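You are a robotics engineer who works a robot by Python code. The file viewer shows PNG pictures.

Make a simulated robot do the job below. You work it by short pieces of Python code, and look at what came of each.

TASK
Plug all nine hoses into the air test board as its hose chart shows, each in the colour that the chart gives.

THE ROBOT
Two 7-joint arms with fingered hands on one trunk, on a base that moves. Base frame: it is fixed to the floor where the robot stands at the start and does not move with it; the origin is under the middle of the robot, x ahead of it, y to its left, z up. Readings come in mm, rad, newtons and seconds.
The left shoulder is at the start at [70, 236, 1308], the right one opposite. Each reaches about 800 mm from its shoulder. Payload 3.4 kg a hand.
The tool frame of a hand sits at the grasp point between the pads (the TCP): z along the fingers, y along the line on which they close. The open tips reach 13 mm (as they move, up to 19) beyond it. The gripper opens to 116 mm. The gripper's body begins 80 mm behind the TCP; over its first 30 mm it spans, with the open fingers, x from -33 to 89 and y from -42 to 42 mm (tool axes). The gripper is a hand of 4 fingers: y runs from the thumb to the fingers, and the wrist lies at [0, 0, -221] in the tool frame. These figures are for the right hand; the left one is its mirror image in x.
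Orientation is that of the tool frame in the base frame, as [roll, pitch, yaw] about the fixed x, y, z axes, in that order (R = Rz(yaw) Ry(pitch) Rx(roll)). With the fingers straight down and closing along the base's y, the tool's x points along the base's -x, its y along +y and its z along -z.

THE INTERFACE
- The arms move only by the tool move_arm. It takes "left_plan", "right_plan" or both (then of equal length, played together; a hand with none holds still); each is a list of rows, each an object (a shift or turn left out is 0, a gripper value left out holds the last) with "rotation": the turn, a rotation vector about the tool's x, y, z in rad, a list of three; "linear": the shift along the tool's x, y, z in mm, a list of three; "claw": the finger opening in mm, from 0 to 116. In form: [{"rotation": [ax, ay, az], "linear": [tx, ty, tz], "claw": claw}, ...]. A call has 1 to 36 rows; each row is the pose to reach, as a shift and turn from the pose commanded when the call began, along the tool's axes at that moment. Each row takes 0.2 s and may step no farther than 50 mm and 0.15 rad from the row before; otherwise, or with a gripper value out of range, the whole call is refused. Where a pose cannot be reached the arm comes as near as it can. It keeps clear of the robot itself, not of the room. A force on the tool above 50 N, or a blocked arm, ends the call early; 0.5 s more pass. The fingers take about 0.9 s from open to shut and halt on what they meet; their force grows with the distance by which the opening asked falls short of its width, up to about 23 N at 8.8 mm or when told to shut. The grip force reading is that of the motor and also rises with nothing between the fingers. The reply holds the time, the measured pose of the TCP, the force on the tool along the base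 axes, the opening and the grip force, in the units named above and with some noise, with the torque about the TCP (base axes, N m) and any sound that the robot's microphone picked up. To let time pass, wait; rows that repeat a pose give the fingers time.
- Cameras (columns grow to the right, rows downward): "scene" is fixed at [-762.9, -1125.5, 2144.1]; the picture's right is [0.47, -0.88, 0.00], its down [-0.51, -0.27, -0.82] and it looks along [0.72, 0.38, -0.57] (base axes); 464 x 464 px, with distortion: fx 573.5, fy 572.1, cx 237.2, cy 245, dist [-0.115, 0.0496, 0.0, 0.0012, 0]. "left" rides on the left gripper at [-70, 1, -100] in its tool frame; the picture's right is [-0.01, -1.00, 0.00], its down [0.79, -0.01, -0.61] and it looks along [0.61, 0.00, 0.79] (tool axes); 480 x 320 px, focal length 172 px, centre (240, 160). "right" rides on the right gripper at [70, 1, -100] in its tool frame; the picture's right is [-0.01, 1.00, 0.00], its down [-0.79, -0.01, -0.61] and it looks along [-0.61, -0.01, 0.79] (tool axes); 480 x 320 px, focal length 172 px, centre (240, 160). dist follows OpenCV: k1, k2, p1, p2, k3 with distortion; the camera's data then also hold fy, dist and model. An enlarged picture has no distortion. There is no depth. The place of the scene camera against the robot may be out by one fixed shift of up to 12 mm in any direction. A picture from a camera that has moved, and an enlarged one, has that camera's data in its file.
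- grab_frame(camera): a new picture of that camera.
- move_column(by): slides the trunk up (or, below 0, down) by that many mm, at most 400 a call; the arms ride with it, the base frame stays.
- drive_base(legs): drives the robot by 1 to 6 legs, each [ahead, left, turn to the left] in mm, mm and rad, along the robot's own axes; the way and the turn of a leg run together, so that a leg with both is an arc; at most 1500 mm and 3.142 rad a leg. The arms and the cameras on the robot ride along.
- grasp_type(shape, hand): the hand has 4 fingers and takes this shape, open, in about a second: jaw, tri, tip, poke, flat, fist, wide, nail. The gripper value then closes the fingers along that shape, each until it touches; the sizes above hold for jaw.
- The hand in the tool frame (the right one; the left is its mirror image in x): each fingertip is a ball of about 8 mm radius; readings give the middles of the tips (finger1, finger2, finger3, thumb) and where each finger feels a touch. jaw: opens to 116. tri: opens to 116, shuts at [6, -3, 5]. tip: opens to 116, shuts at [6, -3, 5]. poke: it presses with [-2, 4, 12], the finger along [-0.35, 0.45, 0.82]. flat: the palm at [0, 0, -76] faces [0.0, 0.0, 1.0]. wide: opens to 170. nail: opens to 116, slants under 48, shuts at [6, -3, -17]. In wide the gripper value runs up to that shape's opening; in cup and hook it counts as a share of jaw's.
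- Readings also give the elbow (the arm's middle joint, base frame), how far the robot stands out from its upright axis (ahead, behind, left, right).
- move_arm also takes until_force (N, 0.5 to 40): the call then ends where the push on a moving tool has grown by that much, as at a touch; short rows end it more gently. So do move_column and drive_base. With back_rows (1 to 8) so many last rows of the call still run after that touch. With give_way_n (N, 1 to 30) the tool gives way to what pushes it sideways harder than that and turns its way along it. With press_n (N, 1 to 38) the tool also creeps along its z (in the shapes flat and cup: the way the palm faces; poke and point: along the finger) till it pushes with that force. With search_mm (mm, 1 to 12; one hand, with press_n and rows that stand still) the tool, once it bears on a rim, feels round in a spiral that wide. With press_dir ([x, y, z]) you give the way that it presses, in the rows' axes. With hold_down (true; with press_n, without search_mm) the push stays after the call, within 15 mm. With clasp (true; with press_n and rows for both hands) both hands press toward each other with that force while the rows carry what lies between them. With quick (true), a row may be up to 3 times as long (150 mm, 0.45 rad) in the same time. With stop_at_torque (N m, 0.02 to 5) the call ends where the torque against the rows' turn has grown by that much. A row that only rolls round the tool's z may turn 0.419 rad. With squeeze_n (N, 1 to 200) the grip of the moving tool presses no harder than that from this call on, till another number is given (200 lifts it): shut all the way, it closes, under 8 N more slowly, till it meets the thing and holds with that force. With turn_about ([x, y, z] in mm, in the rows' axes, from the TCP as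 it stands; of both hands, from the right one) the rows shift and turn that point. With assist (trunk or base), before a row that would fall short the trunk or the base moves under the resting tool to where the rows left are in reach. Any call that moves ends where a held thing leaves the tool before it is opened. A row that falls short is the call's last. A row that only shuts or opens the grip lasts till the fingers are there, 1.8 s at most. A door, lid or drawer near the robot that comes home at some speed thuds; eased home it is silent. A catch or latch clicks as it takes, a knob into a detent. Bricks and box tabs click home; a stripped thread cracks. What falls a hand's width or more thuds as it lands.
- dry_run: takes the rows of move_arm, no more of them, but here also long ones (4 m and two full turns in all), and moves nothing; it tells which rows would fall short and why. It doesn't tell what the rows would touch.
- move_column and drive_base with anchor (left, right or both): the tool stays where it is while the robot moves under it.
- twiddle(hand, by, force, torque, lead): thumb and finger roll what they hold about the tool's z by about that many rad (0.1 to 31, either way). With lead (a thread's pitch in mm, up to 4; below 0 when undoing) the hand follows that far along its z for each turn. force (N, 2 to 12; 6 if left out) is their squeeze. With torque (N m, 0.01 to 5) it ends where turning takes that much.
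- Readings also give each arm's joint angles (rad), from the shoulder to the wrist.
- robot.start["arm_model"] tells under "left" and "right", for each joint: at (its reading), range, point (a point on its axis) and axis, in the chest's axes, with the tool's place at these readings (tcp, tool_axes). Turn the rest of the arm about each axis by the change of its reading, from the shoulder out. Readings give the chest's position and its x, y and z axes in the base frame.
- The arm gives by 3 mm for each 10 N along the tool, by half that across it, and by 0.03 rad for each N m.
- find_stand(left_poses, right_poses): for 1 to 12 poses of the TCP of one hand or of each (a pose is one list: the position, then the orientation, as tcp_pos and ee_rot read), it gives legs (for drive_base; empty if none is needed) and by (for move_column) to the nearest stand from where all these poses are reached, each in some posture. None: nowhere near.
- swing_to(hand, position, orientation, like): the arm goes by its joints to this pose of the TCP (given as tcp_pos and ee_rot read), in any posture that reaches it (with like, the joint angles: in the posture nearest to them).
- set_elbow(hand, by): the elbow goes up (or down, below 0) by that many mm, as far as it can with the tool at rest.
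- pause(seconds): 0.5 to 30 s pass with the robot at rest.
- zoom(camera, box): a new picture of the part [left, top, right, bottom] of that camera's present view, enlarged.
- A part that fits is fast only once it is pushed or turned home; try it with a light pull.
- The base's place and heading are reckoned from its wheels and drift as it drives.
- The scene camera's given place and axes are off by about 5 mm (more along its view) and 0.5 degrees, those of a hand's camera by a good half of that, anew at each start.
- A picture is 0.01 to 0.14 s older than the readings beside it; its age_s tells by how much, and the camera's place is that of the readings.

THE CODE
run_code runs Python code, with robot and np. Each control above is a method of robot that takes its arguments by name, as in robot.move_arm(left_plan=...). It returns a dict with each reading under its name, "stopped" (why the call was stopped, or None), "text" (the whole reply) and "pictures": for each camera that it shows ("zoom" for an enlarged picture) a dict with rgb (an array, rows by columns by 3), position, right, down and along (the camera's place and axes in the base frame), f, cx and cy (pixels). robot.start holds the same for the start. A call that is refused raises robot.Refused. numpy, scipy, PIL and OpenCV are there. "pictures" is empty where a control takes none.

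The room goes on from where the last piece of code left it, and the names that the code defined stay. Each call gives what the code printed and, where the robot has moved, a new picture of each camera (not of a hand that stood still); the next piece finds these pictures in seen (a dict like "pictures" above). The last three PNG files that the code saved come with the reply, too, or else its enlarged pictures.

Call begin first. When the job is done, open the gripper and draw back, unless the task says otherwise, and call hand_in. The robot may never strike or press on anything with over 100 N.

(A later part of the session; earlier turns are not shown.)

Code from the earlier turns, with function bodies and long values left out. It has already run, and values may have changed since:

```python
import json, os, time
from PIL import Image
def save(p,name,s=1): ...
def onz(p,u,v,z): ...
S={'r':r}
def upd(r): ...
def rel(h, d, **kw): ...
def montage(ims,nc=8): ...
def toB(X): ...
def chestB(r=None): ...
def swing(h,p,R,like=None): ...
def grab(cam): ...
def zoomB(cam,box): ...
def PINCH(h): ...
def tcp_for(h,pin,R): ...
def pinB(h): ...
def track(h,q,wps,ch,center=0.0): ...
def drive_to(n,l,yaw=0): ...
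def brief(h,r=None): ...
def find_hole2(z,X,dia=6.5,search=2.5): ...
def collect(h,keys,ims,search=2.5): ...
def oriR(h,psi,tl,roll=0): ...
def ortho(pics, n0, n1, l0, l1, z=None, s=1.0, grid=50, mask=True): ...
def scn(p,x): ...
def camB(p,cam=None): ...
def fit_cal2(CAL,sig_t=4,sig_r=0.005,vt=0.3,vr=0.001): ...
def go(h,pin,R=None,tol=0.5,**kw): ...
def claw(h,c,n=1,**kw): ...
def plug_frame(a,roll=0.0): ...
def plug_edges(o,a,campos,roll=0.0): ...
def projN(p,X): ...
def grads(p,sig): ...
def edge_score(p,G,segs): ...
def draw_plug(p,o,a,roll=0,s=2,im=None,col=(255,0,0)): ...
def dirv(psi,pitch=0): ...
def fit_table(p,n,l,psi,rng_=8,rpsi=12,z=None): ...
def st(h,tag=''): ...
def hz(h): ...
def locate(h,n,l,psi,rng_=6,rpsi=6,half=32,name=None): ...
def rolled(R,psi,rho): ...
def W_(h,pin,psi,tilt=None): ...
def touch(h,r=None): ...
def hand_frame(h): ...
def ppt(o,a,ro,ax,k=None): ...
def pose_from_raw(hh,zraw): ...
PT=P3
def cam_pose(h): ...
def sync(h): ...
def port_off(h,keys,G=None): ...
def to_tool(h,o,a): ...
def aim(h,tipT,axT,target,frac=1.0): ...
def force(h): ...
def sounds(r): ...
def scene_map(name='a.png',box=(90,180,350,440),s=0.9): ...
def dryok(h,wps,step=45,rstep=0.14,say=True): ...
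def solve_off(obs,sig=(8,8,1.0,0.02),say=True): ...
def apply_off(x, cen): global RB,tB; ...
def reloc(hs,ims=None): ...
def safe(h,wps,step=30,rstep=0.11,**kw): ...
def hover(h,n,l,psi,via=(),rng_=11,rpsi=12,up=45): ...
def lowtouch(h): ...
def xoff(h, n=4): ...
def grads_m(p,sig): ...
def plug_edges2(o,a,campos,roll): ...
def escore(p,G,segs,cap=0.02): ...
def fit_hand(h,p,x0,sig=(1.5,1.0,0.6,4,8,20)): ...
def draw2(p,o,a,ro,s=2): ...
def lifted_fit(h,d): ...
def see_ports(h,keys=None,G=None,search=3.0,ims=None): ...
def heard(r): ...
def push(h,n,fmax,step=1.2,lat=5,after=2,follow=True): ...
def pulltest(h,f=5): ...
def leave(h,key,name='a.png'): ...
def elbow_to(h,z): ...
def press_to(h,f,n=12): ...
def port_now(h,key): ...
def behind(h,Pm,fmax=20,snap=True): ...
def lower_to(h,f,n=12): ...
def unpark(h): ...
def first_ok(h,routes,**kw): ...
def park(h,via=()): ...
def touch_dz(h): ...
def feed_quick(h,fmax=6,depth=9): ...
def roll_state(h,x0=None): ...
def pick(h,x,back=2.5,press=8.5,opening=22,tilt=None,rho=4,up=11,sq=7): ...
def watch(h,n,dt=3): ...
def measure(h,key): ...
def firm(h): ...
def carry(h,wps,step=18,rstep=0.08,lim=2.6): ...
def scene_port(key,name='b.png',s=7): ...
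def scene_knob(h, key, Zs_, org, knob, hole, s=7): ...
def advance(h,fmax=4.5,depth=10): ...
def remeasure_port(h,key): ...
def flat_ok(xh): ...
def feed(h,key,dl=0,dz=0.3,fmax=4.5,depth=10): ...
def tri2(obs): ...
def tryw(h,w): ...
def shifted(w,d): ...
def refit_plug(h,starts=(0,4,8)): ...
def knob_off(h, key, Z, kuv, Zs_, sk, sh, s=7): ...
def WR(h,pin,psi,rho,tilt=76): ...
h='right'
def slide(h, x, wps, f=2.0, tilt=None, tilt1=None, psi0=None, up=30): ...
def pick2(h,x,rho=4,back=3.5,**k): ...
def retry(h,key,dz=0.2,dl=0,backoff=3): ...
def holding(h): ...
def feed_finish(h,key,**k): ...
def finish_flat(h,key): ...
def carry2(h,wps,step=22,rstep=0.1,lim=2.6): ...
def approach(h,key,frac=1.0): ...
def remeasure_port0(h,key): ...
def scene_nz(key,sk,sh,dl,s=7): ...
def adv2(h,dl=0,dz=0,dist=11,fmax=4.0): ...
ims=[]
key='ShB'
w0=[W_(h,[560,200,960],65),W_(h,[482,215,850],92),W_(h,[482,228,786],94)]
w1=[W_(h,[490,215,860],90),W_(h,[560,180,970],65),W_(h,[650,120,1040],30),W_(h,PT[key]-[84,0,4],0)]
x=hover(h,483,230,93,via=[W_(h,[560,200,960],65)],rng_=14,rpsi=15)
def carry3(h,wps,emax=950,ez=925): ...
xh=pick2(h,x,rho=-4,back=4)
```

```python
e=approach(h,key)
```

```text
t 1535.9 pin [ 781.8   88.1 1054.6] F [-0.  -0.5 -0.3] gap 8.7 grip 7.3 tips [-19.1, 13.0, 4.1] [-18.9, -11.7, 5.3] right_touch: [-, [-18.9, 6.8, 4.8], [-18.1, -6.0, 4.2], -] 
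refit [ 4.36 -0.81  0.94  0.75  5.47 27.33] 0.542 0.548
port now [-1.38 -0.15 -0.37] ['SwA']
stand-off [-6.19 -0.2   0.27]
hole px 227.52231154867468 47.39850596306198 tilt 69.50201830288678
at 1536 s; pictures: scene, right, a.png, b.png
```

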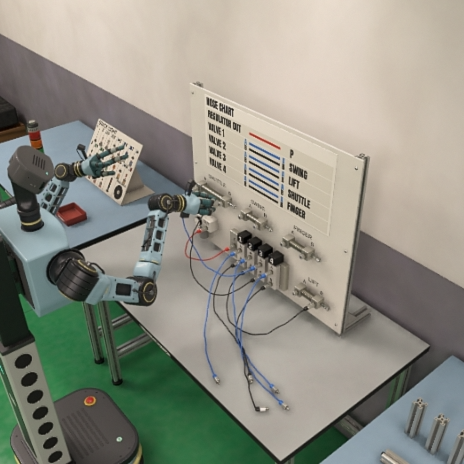

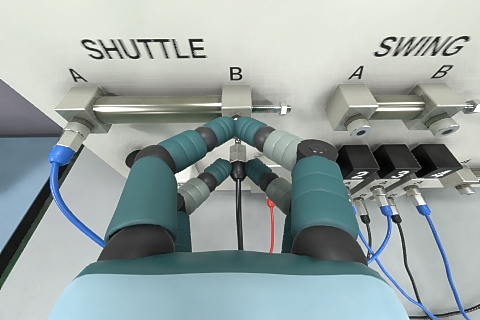

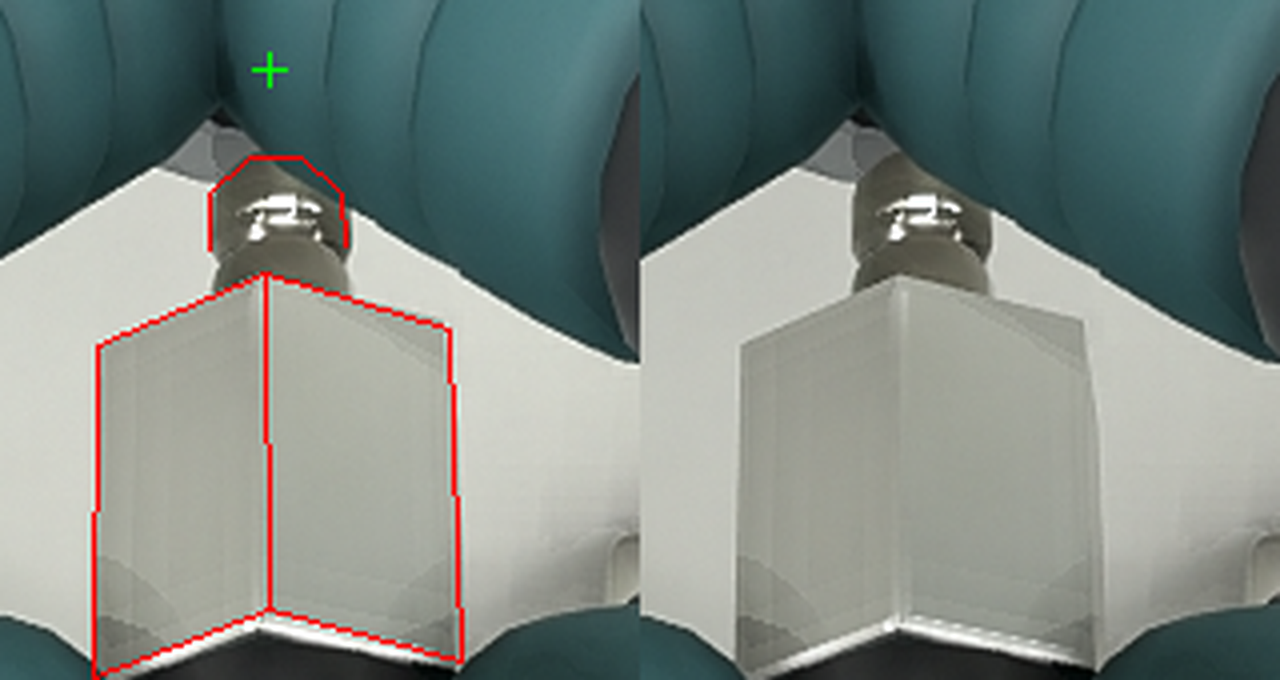

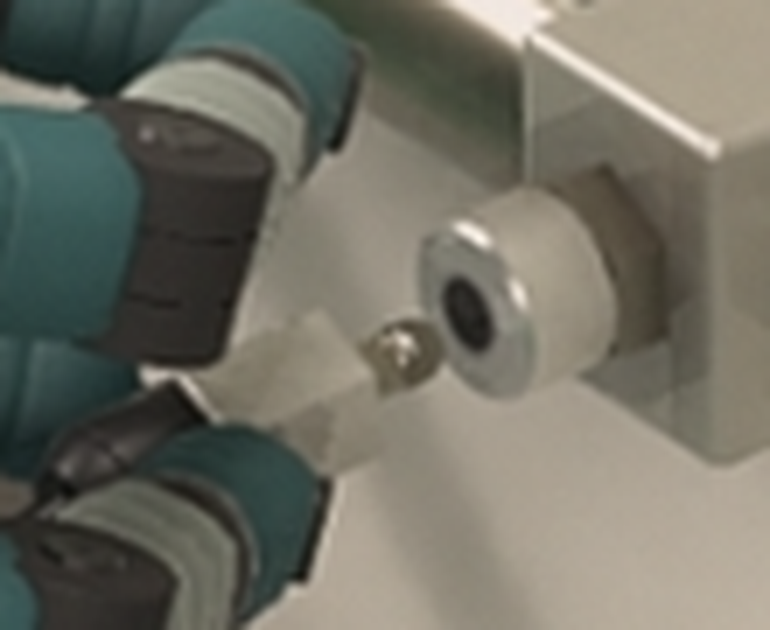

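```python
d=knob_off(h,key,S['Zn'],(230.6,85.5),S['Zs'],(412,351),(468,314))
nz=scene_nz(key,(412,351),(468,314),d[1])
dd=adv2(h,-d[1],-(d[2]+nz[1])/2,dist=12)
```

```text
knob - hole [-7.02 -0.43 -1.31] res [ 0.09 -0.93 -0.78  0.87]
scene only: knob-hole n,z [-6.59 -1.04]
moved 9.9 tip [ 3.71  0.53 -0.09] [] [] stopped in row 15 (right hand): the force on the tool changed by as much as was asked; the commanded pose now lies on the row's line, as far along as the tool got
 t 1540.0 pin [ 791.7   88.9 1054.3] F [-2.3  0.3 -0.1] gap 8.7 grip 6.9 tips [-19.1, 13.0, 4.1] [-18.9, -11.7, 5.3] right_touch: [-, [-18.9, 6.6, 4.8], [-17.9, -6.8, 3.9], -]
at 1540 s; pictures: scene, right, a.png, b.png
```

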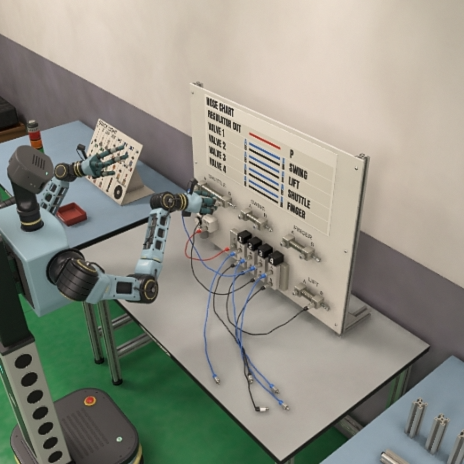

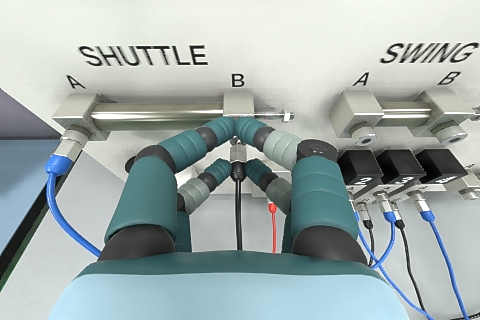

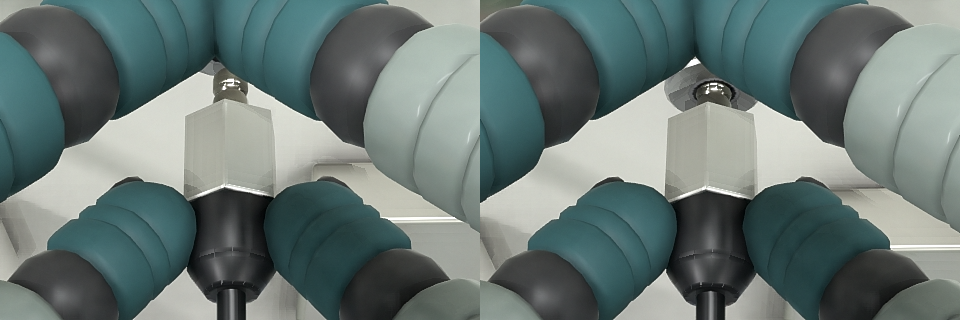

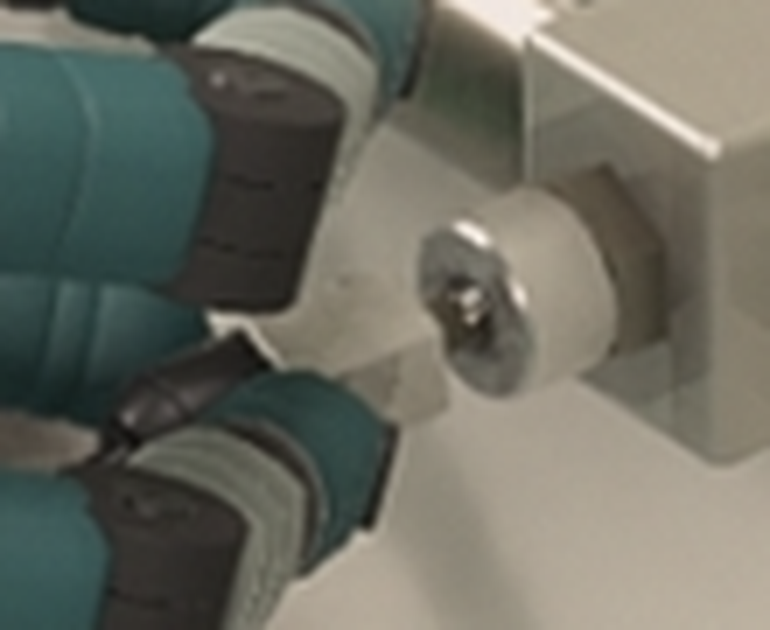

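```python
r=rel(h,[3,0,0],step=0.8,until_force=2.5,say=False); st(h)
print(finish_flat(h,key))
```

```text
t 1541.5 pin [ 793.6   88.8 1056.9] F [-2.3  0.1 -0.7] gap 8.7 grip 6.3 tips [-19.1, 13.0, 4.1] [-18.9, -11.7, 5.3] right_touch: [-, [-19.4, 7.2, 4.5], [-17.8, -6.8, 4.1], -] stopped in row 4 (right hand): the force on the tool changed by as much as was asked; the commanded pose now lies on the row's line, as far along as the tool got
sq t 1546.7 pin [ 793.8   88.9 1056.9] F [-2.  -0.5 -0.3] gap 8.3 grip 22.7 tips [-18.9, 11.1, 4.3] [-19.1, -12.0, 3.6] right_touch: [-, [-19.6, 6.8, 3.9], [-18.4, -6.9, 3.5], -] 
-3.7/0.6/-0.3 | -4.2/-0.0/-0.4 | -4.8/0.6/0.3 | -5.4/0.4/0.2 | -7.1/1.0/-0.6 | -9.6/0.2/-0.1 | -10.9/0.1/-0.2 | -12.3/-1.0/-0.3 | -14.1/-0.7/-0.3 | -12.6/-1.0/-0.8 ['heard: snap'] | -11.6/-0.5/-0.4 | -13.6/-0.3/-0.3
 t 1555.4 pin [ 801.7   89.  1056.9] F [-13.6  -0.3  -0.3] gap 8.5 grip 23.1 tips [-18.9, 11.1, 4.3] [-19.6, -10.0, 5.4] right_touch: [-, [-19.0, 6.3, 4.6], [-18.1, -6.3, 4.2], -] 
pull [np.float64(-10.4), np.float64(-6.0), np.float64(-0.4), np.float64(3.3), np.float64(5.0)]
press [-1.4, -5.5, -7.9, -12.3, -12.6, -14.9]
DONE ['1A', '1B', '2A', '2B', '3A', '3B', '4A', '4B', 'LiB', 'OUT', 'P', 'ShA', 'ShB']
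True
at 1568 s; pictures: scene, right, a.png
```

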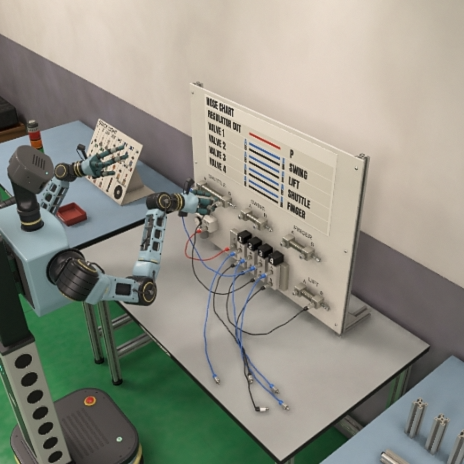

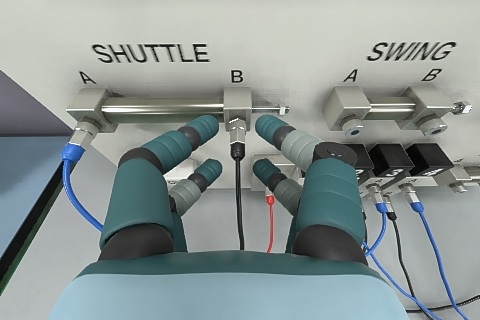

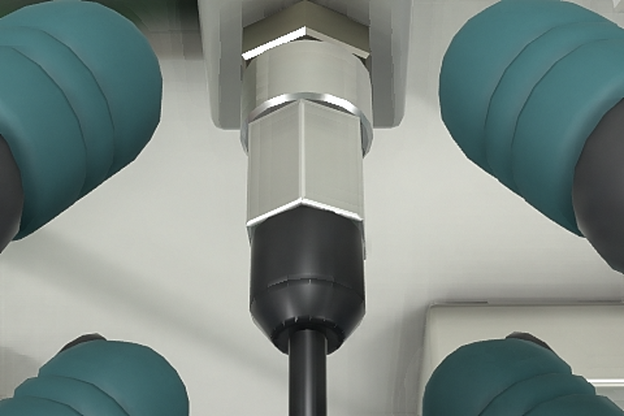

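```python
safe(h,[W_(h,[735,88,1090],5,72),W_(h,[640,70,1090],35,80)],claw=60,hold=1)
park('right'); print(chestB()[0])
drive_to(95,-200)
h='left'; unpark(h)
safe(h,[W_(h,[590,-190,960],-35,74)],claw=116,hold=1)
ims=[]; x=reloc([h],ims); print(chestB()[0])
z=scene_map(s=1.0); save(zoomB('scene',(170,220,330,420)),'b.png',2)
```

```text
right t 1570.5 stop None pin [ 642.1   72.  1091.1] z [ 0.81  0.57 -0.17] F [0.4 0.1 0.3] gap 59.6 grip 0.0 q [ 0.39  0.25 -0.26  2.29  0.55 -1.14  1.6 ] el [ 303. -161.  913.]
route 0
right t 1573.3 stop None pin [ 618.    17.2 1047.5] z [0.57 0.82 0.04] F [0.4 0.3 0.7] gap 60.0 grip 0.0 q [ 0.12  0.31  0.08  2.12  1.49 -1.    0.77] el [ 231. -185.  893.]
right t 1574.1 stop None pin [ 617.3   17.  1048. ] z [0.57 0.82 0.04] F [ 0.4 -0.1 -0.6] gap 60.0 grip 0.0 q [ 0.11  0.48  0.01  2.12  1.59 -0.84  0.78] el [ 227. -226.  912.]
right t 1576.2 stop None pin [ 577.   -82.6 1199.8] z [0.62 0.72 0.31] F [ 0.1  1.3 -0.5] gap 60.0 grip 0.0 q [ 0.13  0.52  0.41  2.26  1.82 -0.87  0.95] el [ 228. -246.  921.]
[ 107.96  136.78 1148.1 ]
chest [  94.66 -208.75 1149.5 ] yaw -0.970742864314419 None
left t 1580.5 stop None pin [ 625.6  -78.8 1057.3] z [ 0.71 -0.7   0.09] F [0.6 1.1 0.5] gap 114.9 grip 0.1 q [ 0.04  0.44  0.03  2.2   1.38 -0.69  0.92] el [208. 146. 902.]
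left t 1582.4 stop None pin [ 604.2 -164.2  929.9] z [ 0.56 -0.79 -0.24] F [-0.3  0.1  0.8] gap 114.9 grip 0.1 q [ 0.1   0.44 -0.27  2.07  1.15 -0.8   0.96] el [220. 139. 904.]
left t 1583.8 stop None pin [ 591.  -191.3  962.3] z [ 0.79 -0.55 -0.28] F [-0.  -0.9  0.7] gap 114.9 grip 0.1 q [-0.02  0.12 -0.38  2.31  0.28 -0.96  1.46] el [190.  48. 874.]
numpy/_core/fromnumeric.py:3860: RuntimeWarning: Mean of empty slice.
  return _methods._mean(a, axis=axis, dtype=dtype,
numpy/_core/_methods.py:144: RuntimeWarning: invalid value encountered in scalar divide
  ret = ret.dtype.type(ret / rcount)
Traceback (most recent call last):
  File "code197", line 7, in <module>
    ims=[]; x=reloc([h],ims); print(chestB()[0])
              ~~~~~^^^^^^^^^
  File "code61", line 34, in reloc
    x,cen,_=solve_off(obs); apply_off(x,cen); return x
            ~~~~~~~~~^^^^^
  File "code61", line 22, in solve_off
    s=least_squares(rs,np.zeros(4),x_scale=[1,1,1,.005],loss='soft_l1',f_scale=2.0)
  File "code61", line 21, in rs
    def rs(x): return np.r_[np.concatenate([(projN(z,tf(x,PT[k]))-uv)/1.0 for k,z,uv,b in obs]),x/np.array(sig)]
                            ~~~~~~~~~~~~~~^^^^^^^^^^^^^^^^^^^^^^^^^^^^^^^^^^^^^^^^^^^^^^^^^^^^^
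ValueError: need at least one array to concatenate
at 1584 s; pictures: scene, right, left
```

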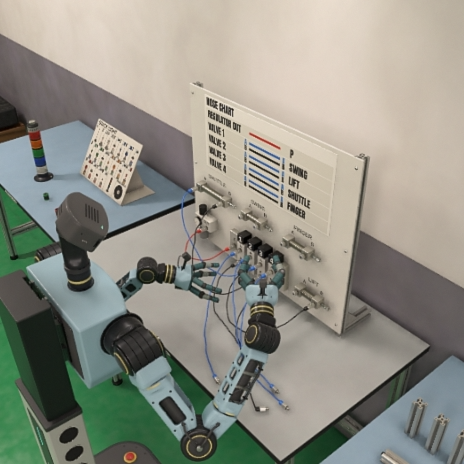

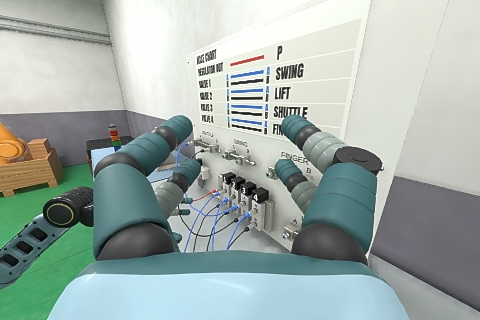

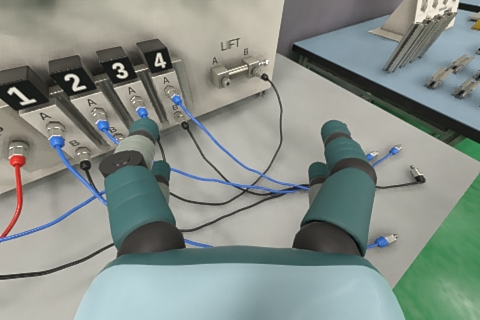

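```python
safe(h,[W_(h,[650,-170,1040],-10,80)],hold=1)
upd(robot.pause(seconds=0.5)); ims=[]; obs=see_ports(h,ims=ims,search=6); print([o[0] for o in obs])
if obs:
    x,cen,_=solve_off(obs); apply_off(x,cen); save(montage(ims,6),'a.png'); print(chestB())
```

```text
left t 1586.2 stop None pin [ 647.5 -168.4 1040.3] z [ 0.97 -0.18 -0.18] F [ 0.3 -0.4  0.4] gap 114.9 grip 0.0 q [ 0.18 -0.12 -0.5   2.22 -0.39 -1.08  1.81] el [240. -20. 887.]
['SwA', 'SwB', 'FiA', 'FiB']
ports ['SwA', 'SwB', 'FiA', 'FiB'] off [-0.31 -5.45 -0.34] yaw mrad -13.2 sd [0.33 0.16 0.15] 2.5 max px 1.1
(array([  96.34, -213.88, 1149.  ]), array([[ 1.,  0.,  0.],
       [-0.,  1., -0.],
       [-0.,  0.,  1.]]))
at 1587 s; pictures: scene, left, a.png
```

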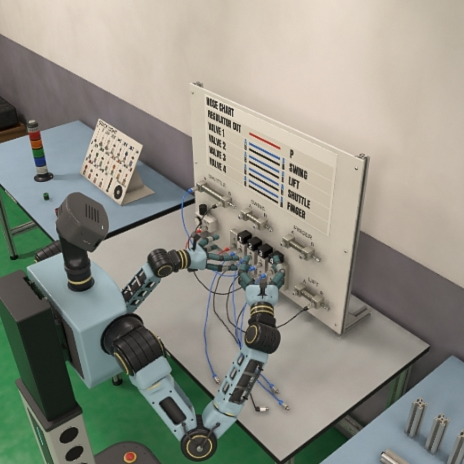

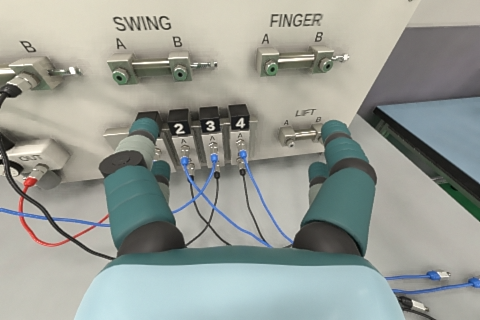

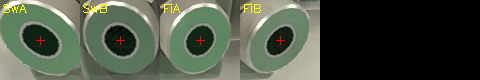

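```python
w=[W_(h,[600,-200,980],-45,70),W_(h,[540,-280,900],-75,72)]
safe(h,w,hold=1); upd(robot.pause(seconds=0.5)); G=grab(h)
Z=zoomB(h,[150,110,330,230]); save(Z,'a.png',2.5)
Z2=zoomB(h,[165,170,315,270]); save(Z2,'b.png',2.5)
```

```text
left t 1589.5 stop None pin [ 543.6 -279.9  898.6] z [ 0.25 -0.92 -0.3 ] F [-0.2  0.5  0. ] gap 114.9 grip 0.0 q [ 0.24  0.32 -0.56  1.94  1.21 -0.92  0.81] el [249.  97. 900.]
at 1590 s; pictures: scene, left, a.png, b.png
```

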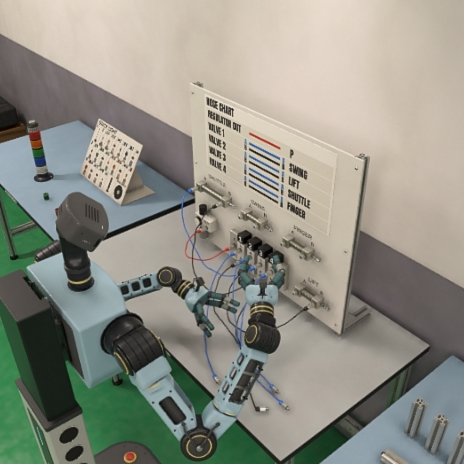

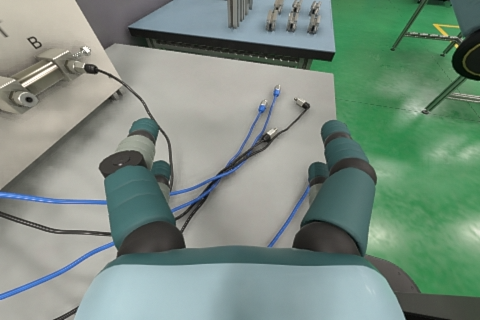

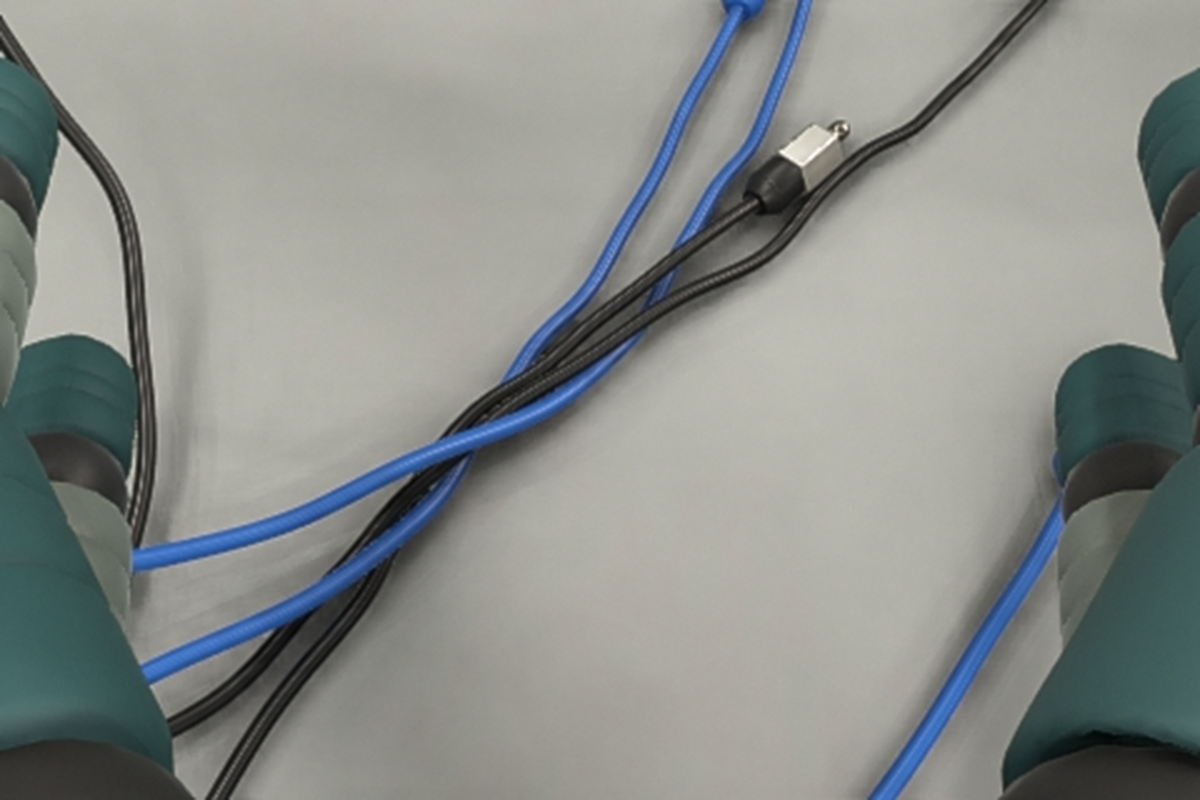

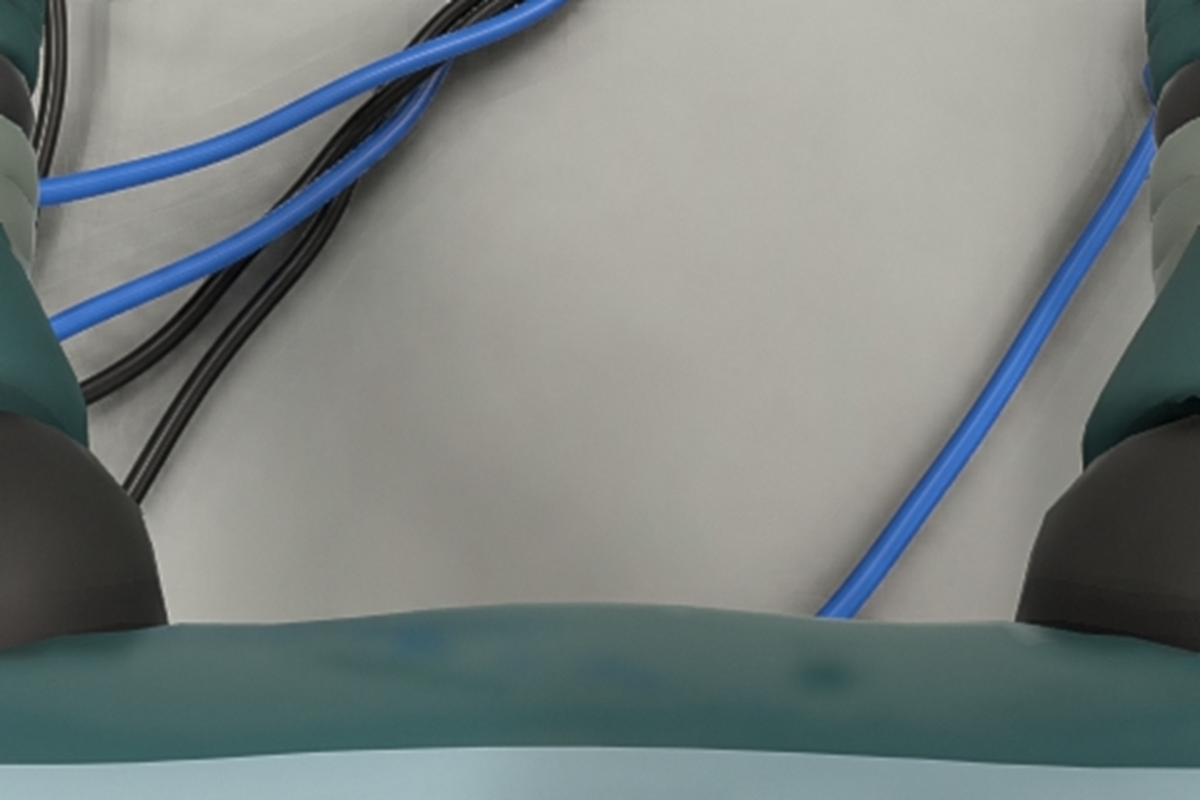

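```python
key='SwA'
for ps in (-100,-110):
    w0=[W_(h,[470,-340,880],-95),W_(h,[450,-358,835],ps),W_(h,[445,-372,786],ps)]
    w1=[W_(h,[460,-360,860],ps+8),W_(h,[530,-260,980],-70),W_(h,[640,-110,1045],-30),W_(h,PT[key]-[84,0,4],0)]
    print(ps,dryok(h,w0),dryok(h,w0+w1+[W_(h,PT[key]-[10,0,0],0,60)]))
safe(h,[W_(h,[470,-340,880],-95)],claw=40,hold=1); upd(robot.pause(seconds=0.5)); G=grab(h); save(G,'a.png',2)
```

```text
-100 True True
-110 True True
left t 1591.5 stop None pin [ 468.6 -342.4  878.5] z [-0.08 -0.97 -0.24] F [-0.5  0.8 -1. ] gap 39.9 grip 0.1 q [ 0.27  0.24 -0.69  1.8   1.45 -1.03  0.49] el [257.  70. 896.]
at 1592 s; pictures: scene, left, a.png
```

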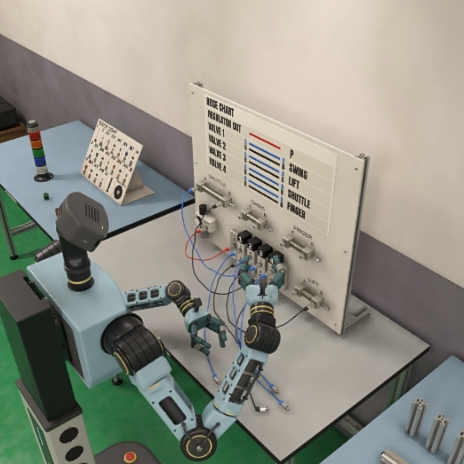

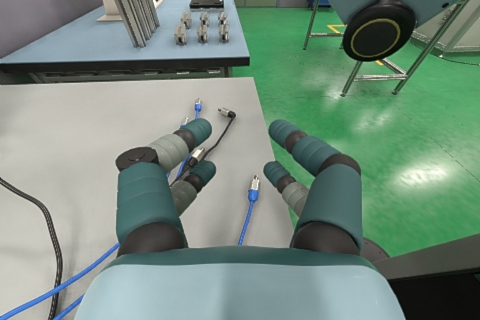

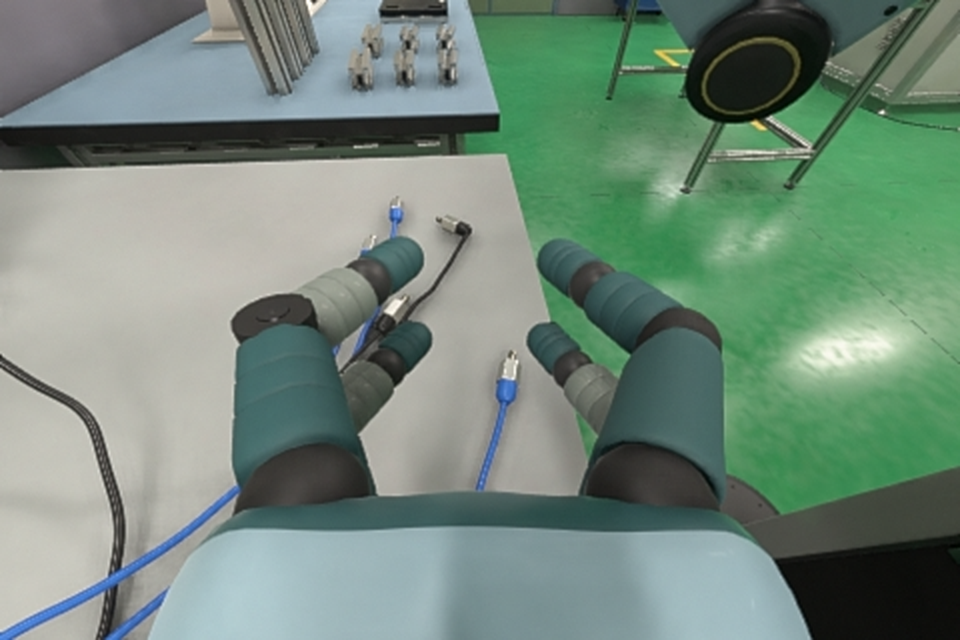

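```python
def mark(G,rear,tip):
    a_=onz(G,*rear,786); b_=onz(G,*tip,786); ps=np.degrees(np.arctan2(*(b_-a_)[1::-1])); print(a_,ps); return a_[0],a_[1],ps
n0,l0,ps=mark(G,(254,191),(256,176))
x=hover(h,n0,l0,ps,rng_=12,rpsi=12); print(toB(S['r']['left_elbow']))
```

```text
[ 447.28 -370.78  786.  ] -104.17734180101748
left t 1593.1 stop None pin [ 452.8 -354.8  831. ] z [-0.24 -0.94 -0.24] F [ 0.9 -0.5  0.1] gap 28.6 grip 0.1 q [ 0.31  0.16 -0.73  1.56  1.57 -1.14  0.25] el [269.  49. 897.]
plug [ 447.01 -369.19 -105.99] score 0.312
[269.99  47.33 893.8 ]
at 1594 s; pictures: scene, left, a.png
```

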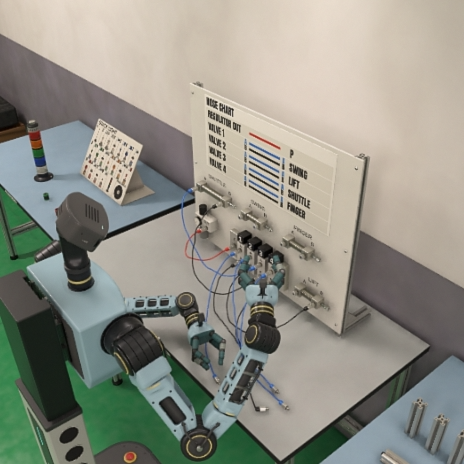

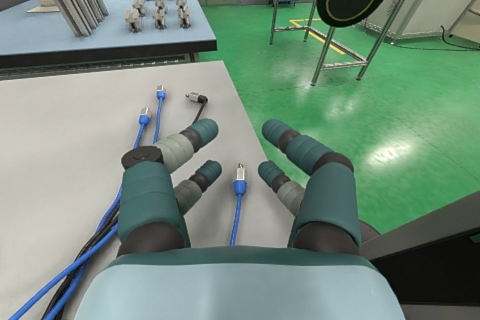

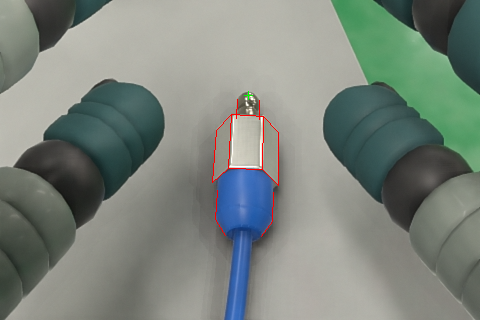

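```python
xh=pick2(h,x,rho=4,back=4); print(xh,flat_ok(xh))
if flat_ok(xh):
    os.replace('a.png','b.png')
    ok=carry3(h,[WR(h,[460,-355,860],-98,3),WR(h,[530,-260,980],-70,0),WR(h,[640,-110,1045],-30,0)]); print(ok)
```

```text
refit [ 447.82 -368.31 -105.71] 0.33
down t 1600.4 pin [ 448.4 -364.7  786.4] F [-0.9 -2.1  8.5] gap 21.9 grip 0.1 tips [18.9, 19.3, 4.8] [18.1, -18.6, 4.2] left_touch: [-, -, [23.9, -20.1, 12.1], -] 
closed t 1601.6 pin [ 448.  -362.4  787.1] F [-2.3  0.3  8.9] gap 9.2 grip 0.1 tips [18.8, 13.2, 5.1] [18.8, -16.6, 6.0] left_touch: [-, [19.7, 5.9, 5.3], [23.6, -17.4, 12.2], -] 
offset -0.02499999999999858
 t 1606.5 pin [ 448.5 -362.   793.6] F [-0.2 -0.2 -0.1] gap 7.8 grip 7.1 tips [19.3, 13.3, 4.7] [19.7, -12.7, 4.7] left_touch: [-, [19.6, 8.5, 5.2], [18.0, -6.6, 5.3], -] 
   in hand [  3.05   0.53   0.8   -0.96   0.32 -25.98]
[  3.05   0.53   0.8   -0.96   0.32 -25.98] True
  t 1608.0 at [ 461. -355.  861.] F [ 0.6 -0.3  1. ] dz -0.1 xh [  3.48   0.96   0.83  -1.62   0.09 -25.38] 0.6 [] 
  t 1610.1 at [ 530. -263.  981.] F [-0.7 -0.1 -0.3] dz -0.2 xh [ 3.34  1.02  0.73 -0.79 -0.28 31.27] 0.61 [] 
  t 1612.8 at [ 640. -110. 1044.] F [-0.   0.5  0.5] dz 0.8 xh [  3.37   1.07   0.69  -3.98   2.46 -30.46] 0.57 [] 
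left t 1612.8 stop None pin [ 640.2 -110.2 1044.4] z [ 0.84 -0.48 -0.25] F [-0.   0.5  0.5] gap 8.1 grip 6.9 q [ 0.27  0.3  -0.2   2.3   0.5  -1.12  1.6 ] el [260.  98. 904.]
True
at 1613 s; pictures: scene, left, b.png, c.png
```

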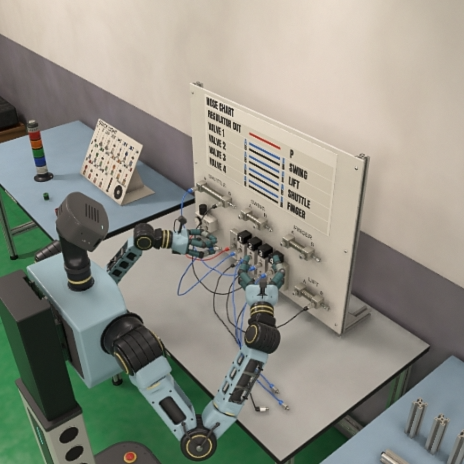

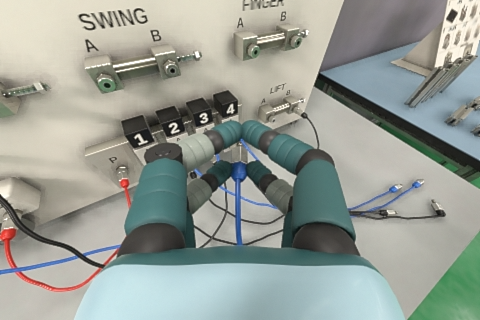

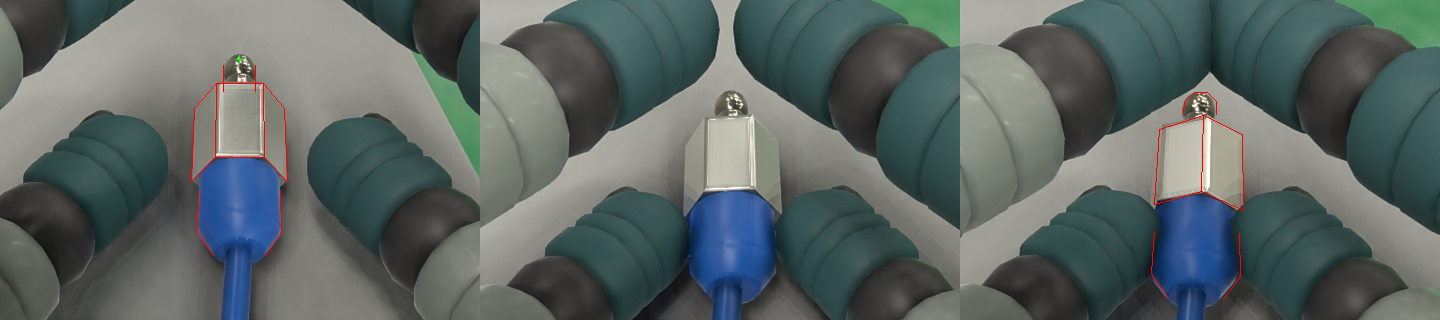

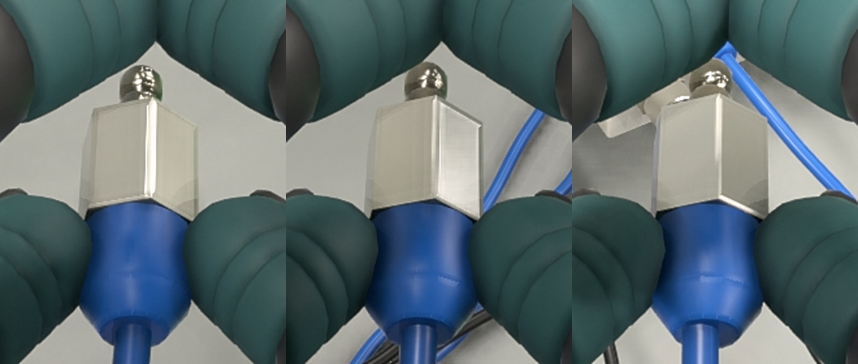

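```python
ok=carry3(h,[WR(h,PT[key]-[84,0,4],0,0)]); print(ok)
if ok:
    s_=measure(h,key); print(s_); os.replace('a.png','c.png')
    if s_ and s_>0.45: e=approach(h,key)
```

```text
t 1614.6 at [ 738.  -27. 1053.] F [ 0.1 -0.2 -0.2] dz 0.4 xh [  3.73   1.16   0.74  -1.38   3.41 -25.9 ] 0.61 [] 
left t 1614.6 stop None pin [ 738.4  -27.  1052.9] z [ 0.97 -0.   -0.23] F [ 0.1 -0.2 -0.2] gap 8.1 grip 7.0 q [ 0.46  0.12 -0.22  2.01 -0.1  -1.13  1.84] el [312.  50. 919.]
True
 t 1615.3 pin [ 736.8  -27.6 1053.3] F [-0.1 -0.1 -0.1] gap 8.1 grip 7.0 tips [19.3, 13.3, 4.7] [18.7, -12.2, 5.6] left_touch: [-, [19.0, 6.8, 5.1], [17.8, -6.3, 5.2], -] 
ports ['SwA', 'SwB', 'FiA'] off [ 0.64  0.41 -0.33] yaw mrad 3.0 sd [0.26 0.17 0.18] 1.9 max px 0.6
in hand [  3.52   1.25   0.98  -1.67   3.68 -26.32] 0.613
tip-port [-52.29   1.64   1.12] axis [ 1.   -0.03  0.07]
0.6126443900548875
 t 1617.6 pin [ 784.7  -30.5 1052.6] F [-0.2 -0.2 -0.1] gap 8.1 grip 6.9 tips [19.3, 13.3, 4.7] [18.7, -12.2, 5.6] left_touch: [-, [19.4, 6.6, 4.6], [17.5, -7.0, 5.3], -] 
refit [  3.61   1.04   1.04  -0.85   3.03 -25.96] 0.553 0.559
port now [-0.7  -0.3   0.18] ['SwB']
stand-off [-6.02 -0.22 -1.47]
hole px 237.70992145546316 58.22931250749653 tilt 72.2765715763926
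at 1618 s; pictures: scene, left, c.png, a.png, b.png
```

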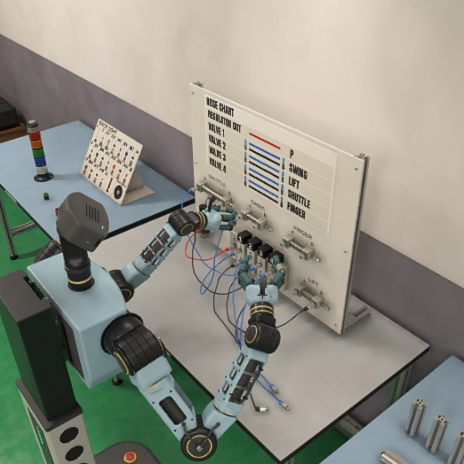

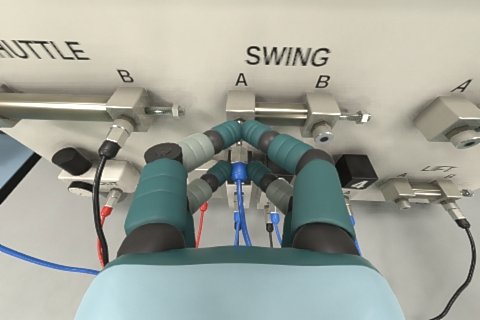

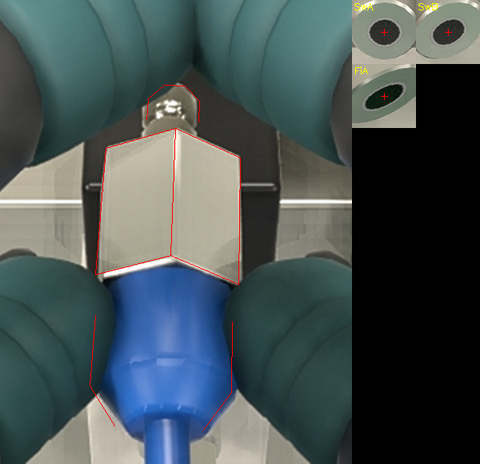

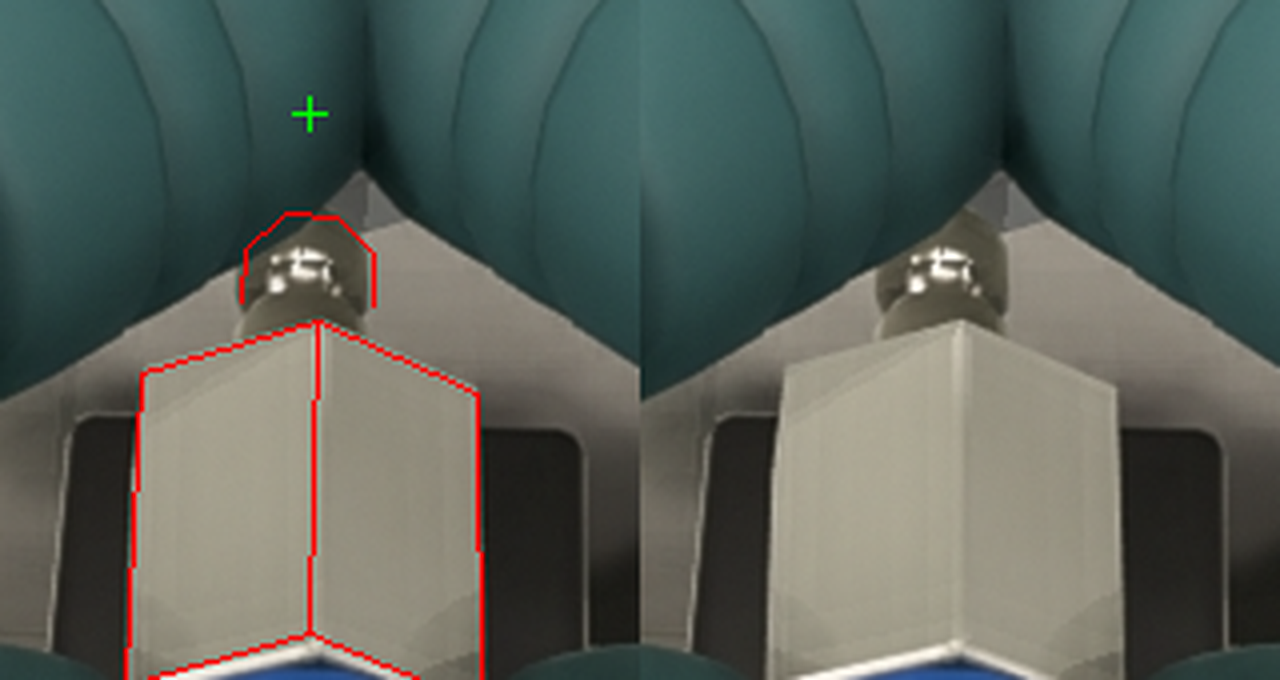

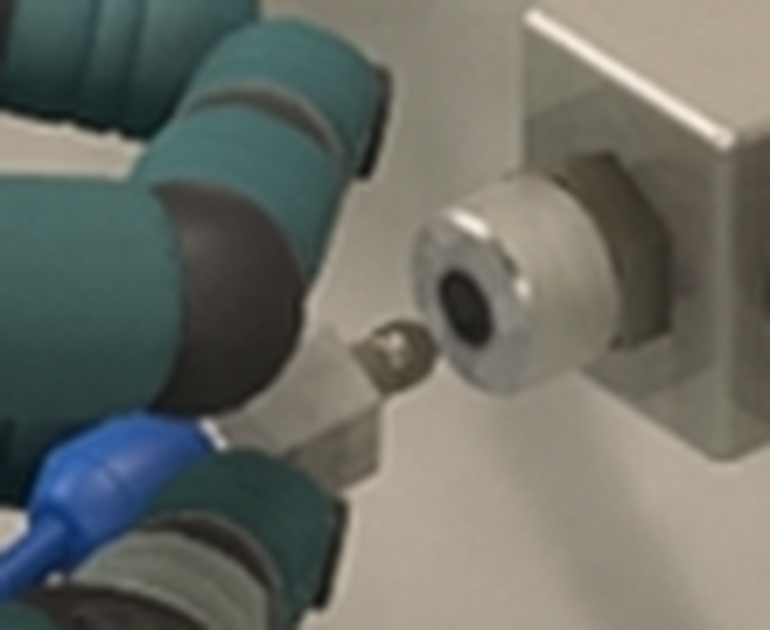

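```python
def go_in(kc,sk,sh,dist=12):
    kuv=((kc[0]-640)/4+160,kc[1]/4+30)
    d=knob_off(h,key,S['Zn'],kuv,S['Zs'],sk,sh); nz=scene_nz(key,sk,sh,d[1])
    return adv2(h,-d[1],-(d[2]+nz[1])/2,dist=dist)
dd=go_in((942,272),(405,353),(467,307))
```

```text
knob - hole [-7.12  0.07 -2.16] res [ 0.1  -0.91 -0.68  0.83]
scene only: knob-hole n,z [-6.75 -1.9 ]
moved 9.0 tip [2.98 0.54 0.99] [] [] stopped in row 15 (left hand): the force on the tool changed by as much as was asked; the commanded pose now lies on the row's line, as far along as the tool got
 t 1621.6 pin [ 793.7  -29.7 1055.1] F [-1.  -0.1 -0. ] gap 7.7 grip 6.7 tips [19.3, 13.3, 4.7] [18.7, -12.2, 5.6] left_touch: [-, [18.6, 6.7, 4.9], [18.3, -6.6, 4.6], -]
at 1622 s; pictures: scene, left, a.png, b.png
```

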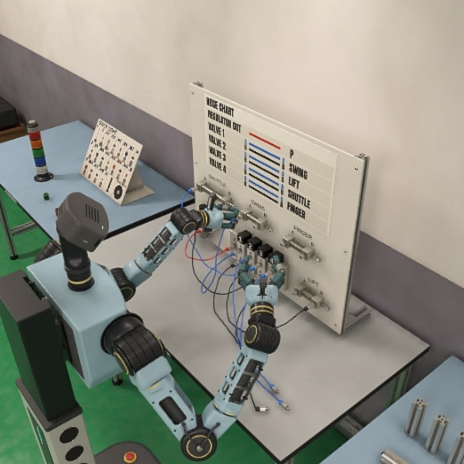

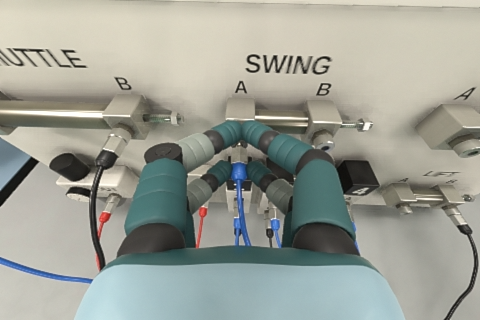

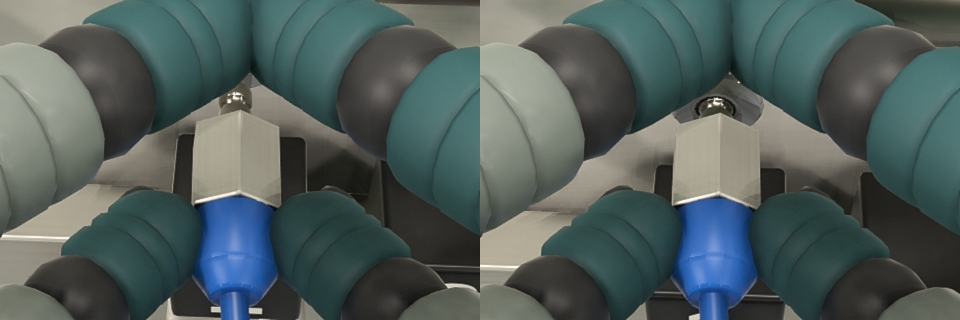

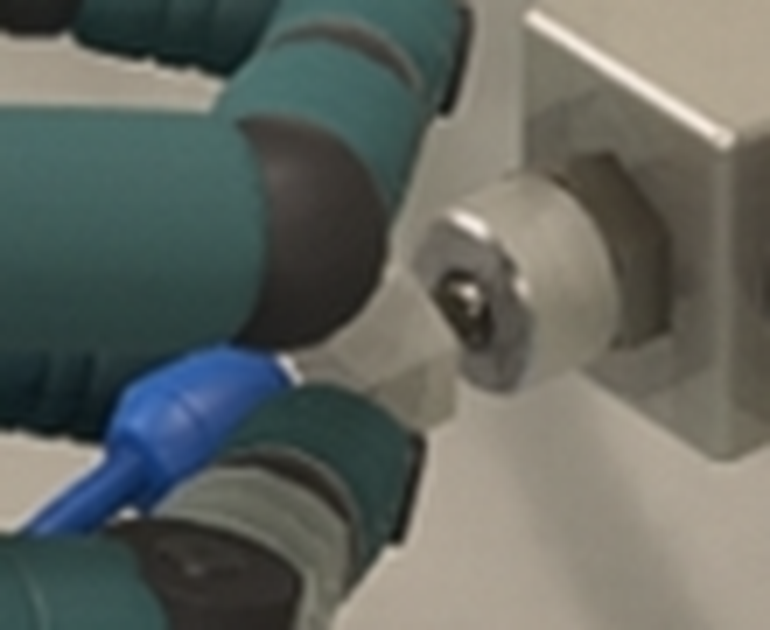

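```python
r=rel(h,[3,0,0],step=0.8,until_force=2.5,say=False); st(h)
print(finish_flat(h,key))
```

```text
t 1623.1 pin [ 792.7  -30.8 1054.7] F [-1.3 -0.   0.2] gap 7.7 grip 6.7 tips [19.3, 13.3, 4.7] [18.7, -12.2, 5.6] left_touch: [-, [18.5, 7.4, 5.4], [17.3, -6.8, 4.0], -] stopped in row 4 (left hand): the force on the tool changed by as much as was asked; the commanded pose now lies on the row's line, as far along as the tool got
sq t 1628.2 pin [ 793.2  -30.5 1055.2] F [-1.8 -0.5 -0.4] gap 7.7 grip 22.5 tips [19.4, 12.6, 3.8] [18.9, -11.8, 3.6] left_touch: [-, [18.5, 7.0, 3.3], [17.9, -7.1, 3.5], -] 
-2.7/-0.6/-0.3 | -3.5/-0.4/-0.5 | -4.4/-0.6/-0.1 | -6.3/-0.7/-0.3 | -8.6/0.2/-0.6 | -10.3/0.1/-0.2 | -10.8/0.2/-0.6 | -11.7/0.3/-0.6 | -11.6/-0.2/0.3 ['heard: snap'] | -10.0/-0.4/-0.1 | -11.0/-0.3/-0.2
 t 1636.4 pin [ 802.2  -30.2 1055.5] F [-11.   -0.3  -0.2] gap 8.3 grip 23.0 tips [19.4, 12.6, 3.8] [19.0, -10.9, 4.1] left_touch: [-, [19.2, 7.4, 4.3], [17.8, -7.9, 4.0], -] 
pull [np.float64(-7.8), np.float64(-2.3), np.float64(1.9), np.float64(3.8), np.float64(5.1)]
press [0.2, -4.6, -8.7, -12.3, -13.0]
DONE ['1A', '1B', '2A', '2B', '3A', '3B', '4A', '4B', 'LiB', 'OUT', 'P', 'ShA', 'ShB', 'SwA']
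True
at 1649 s; pictures: scene, left, a.png
```

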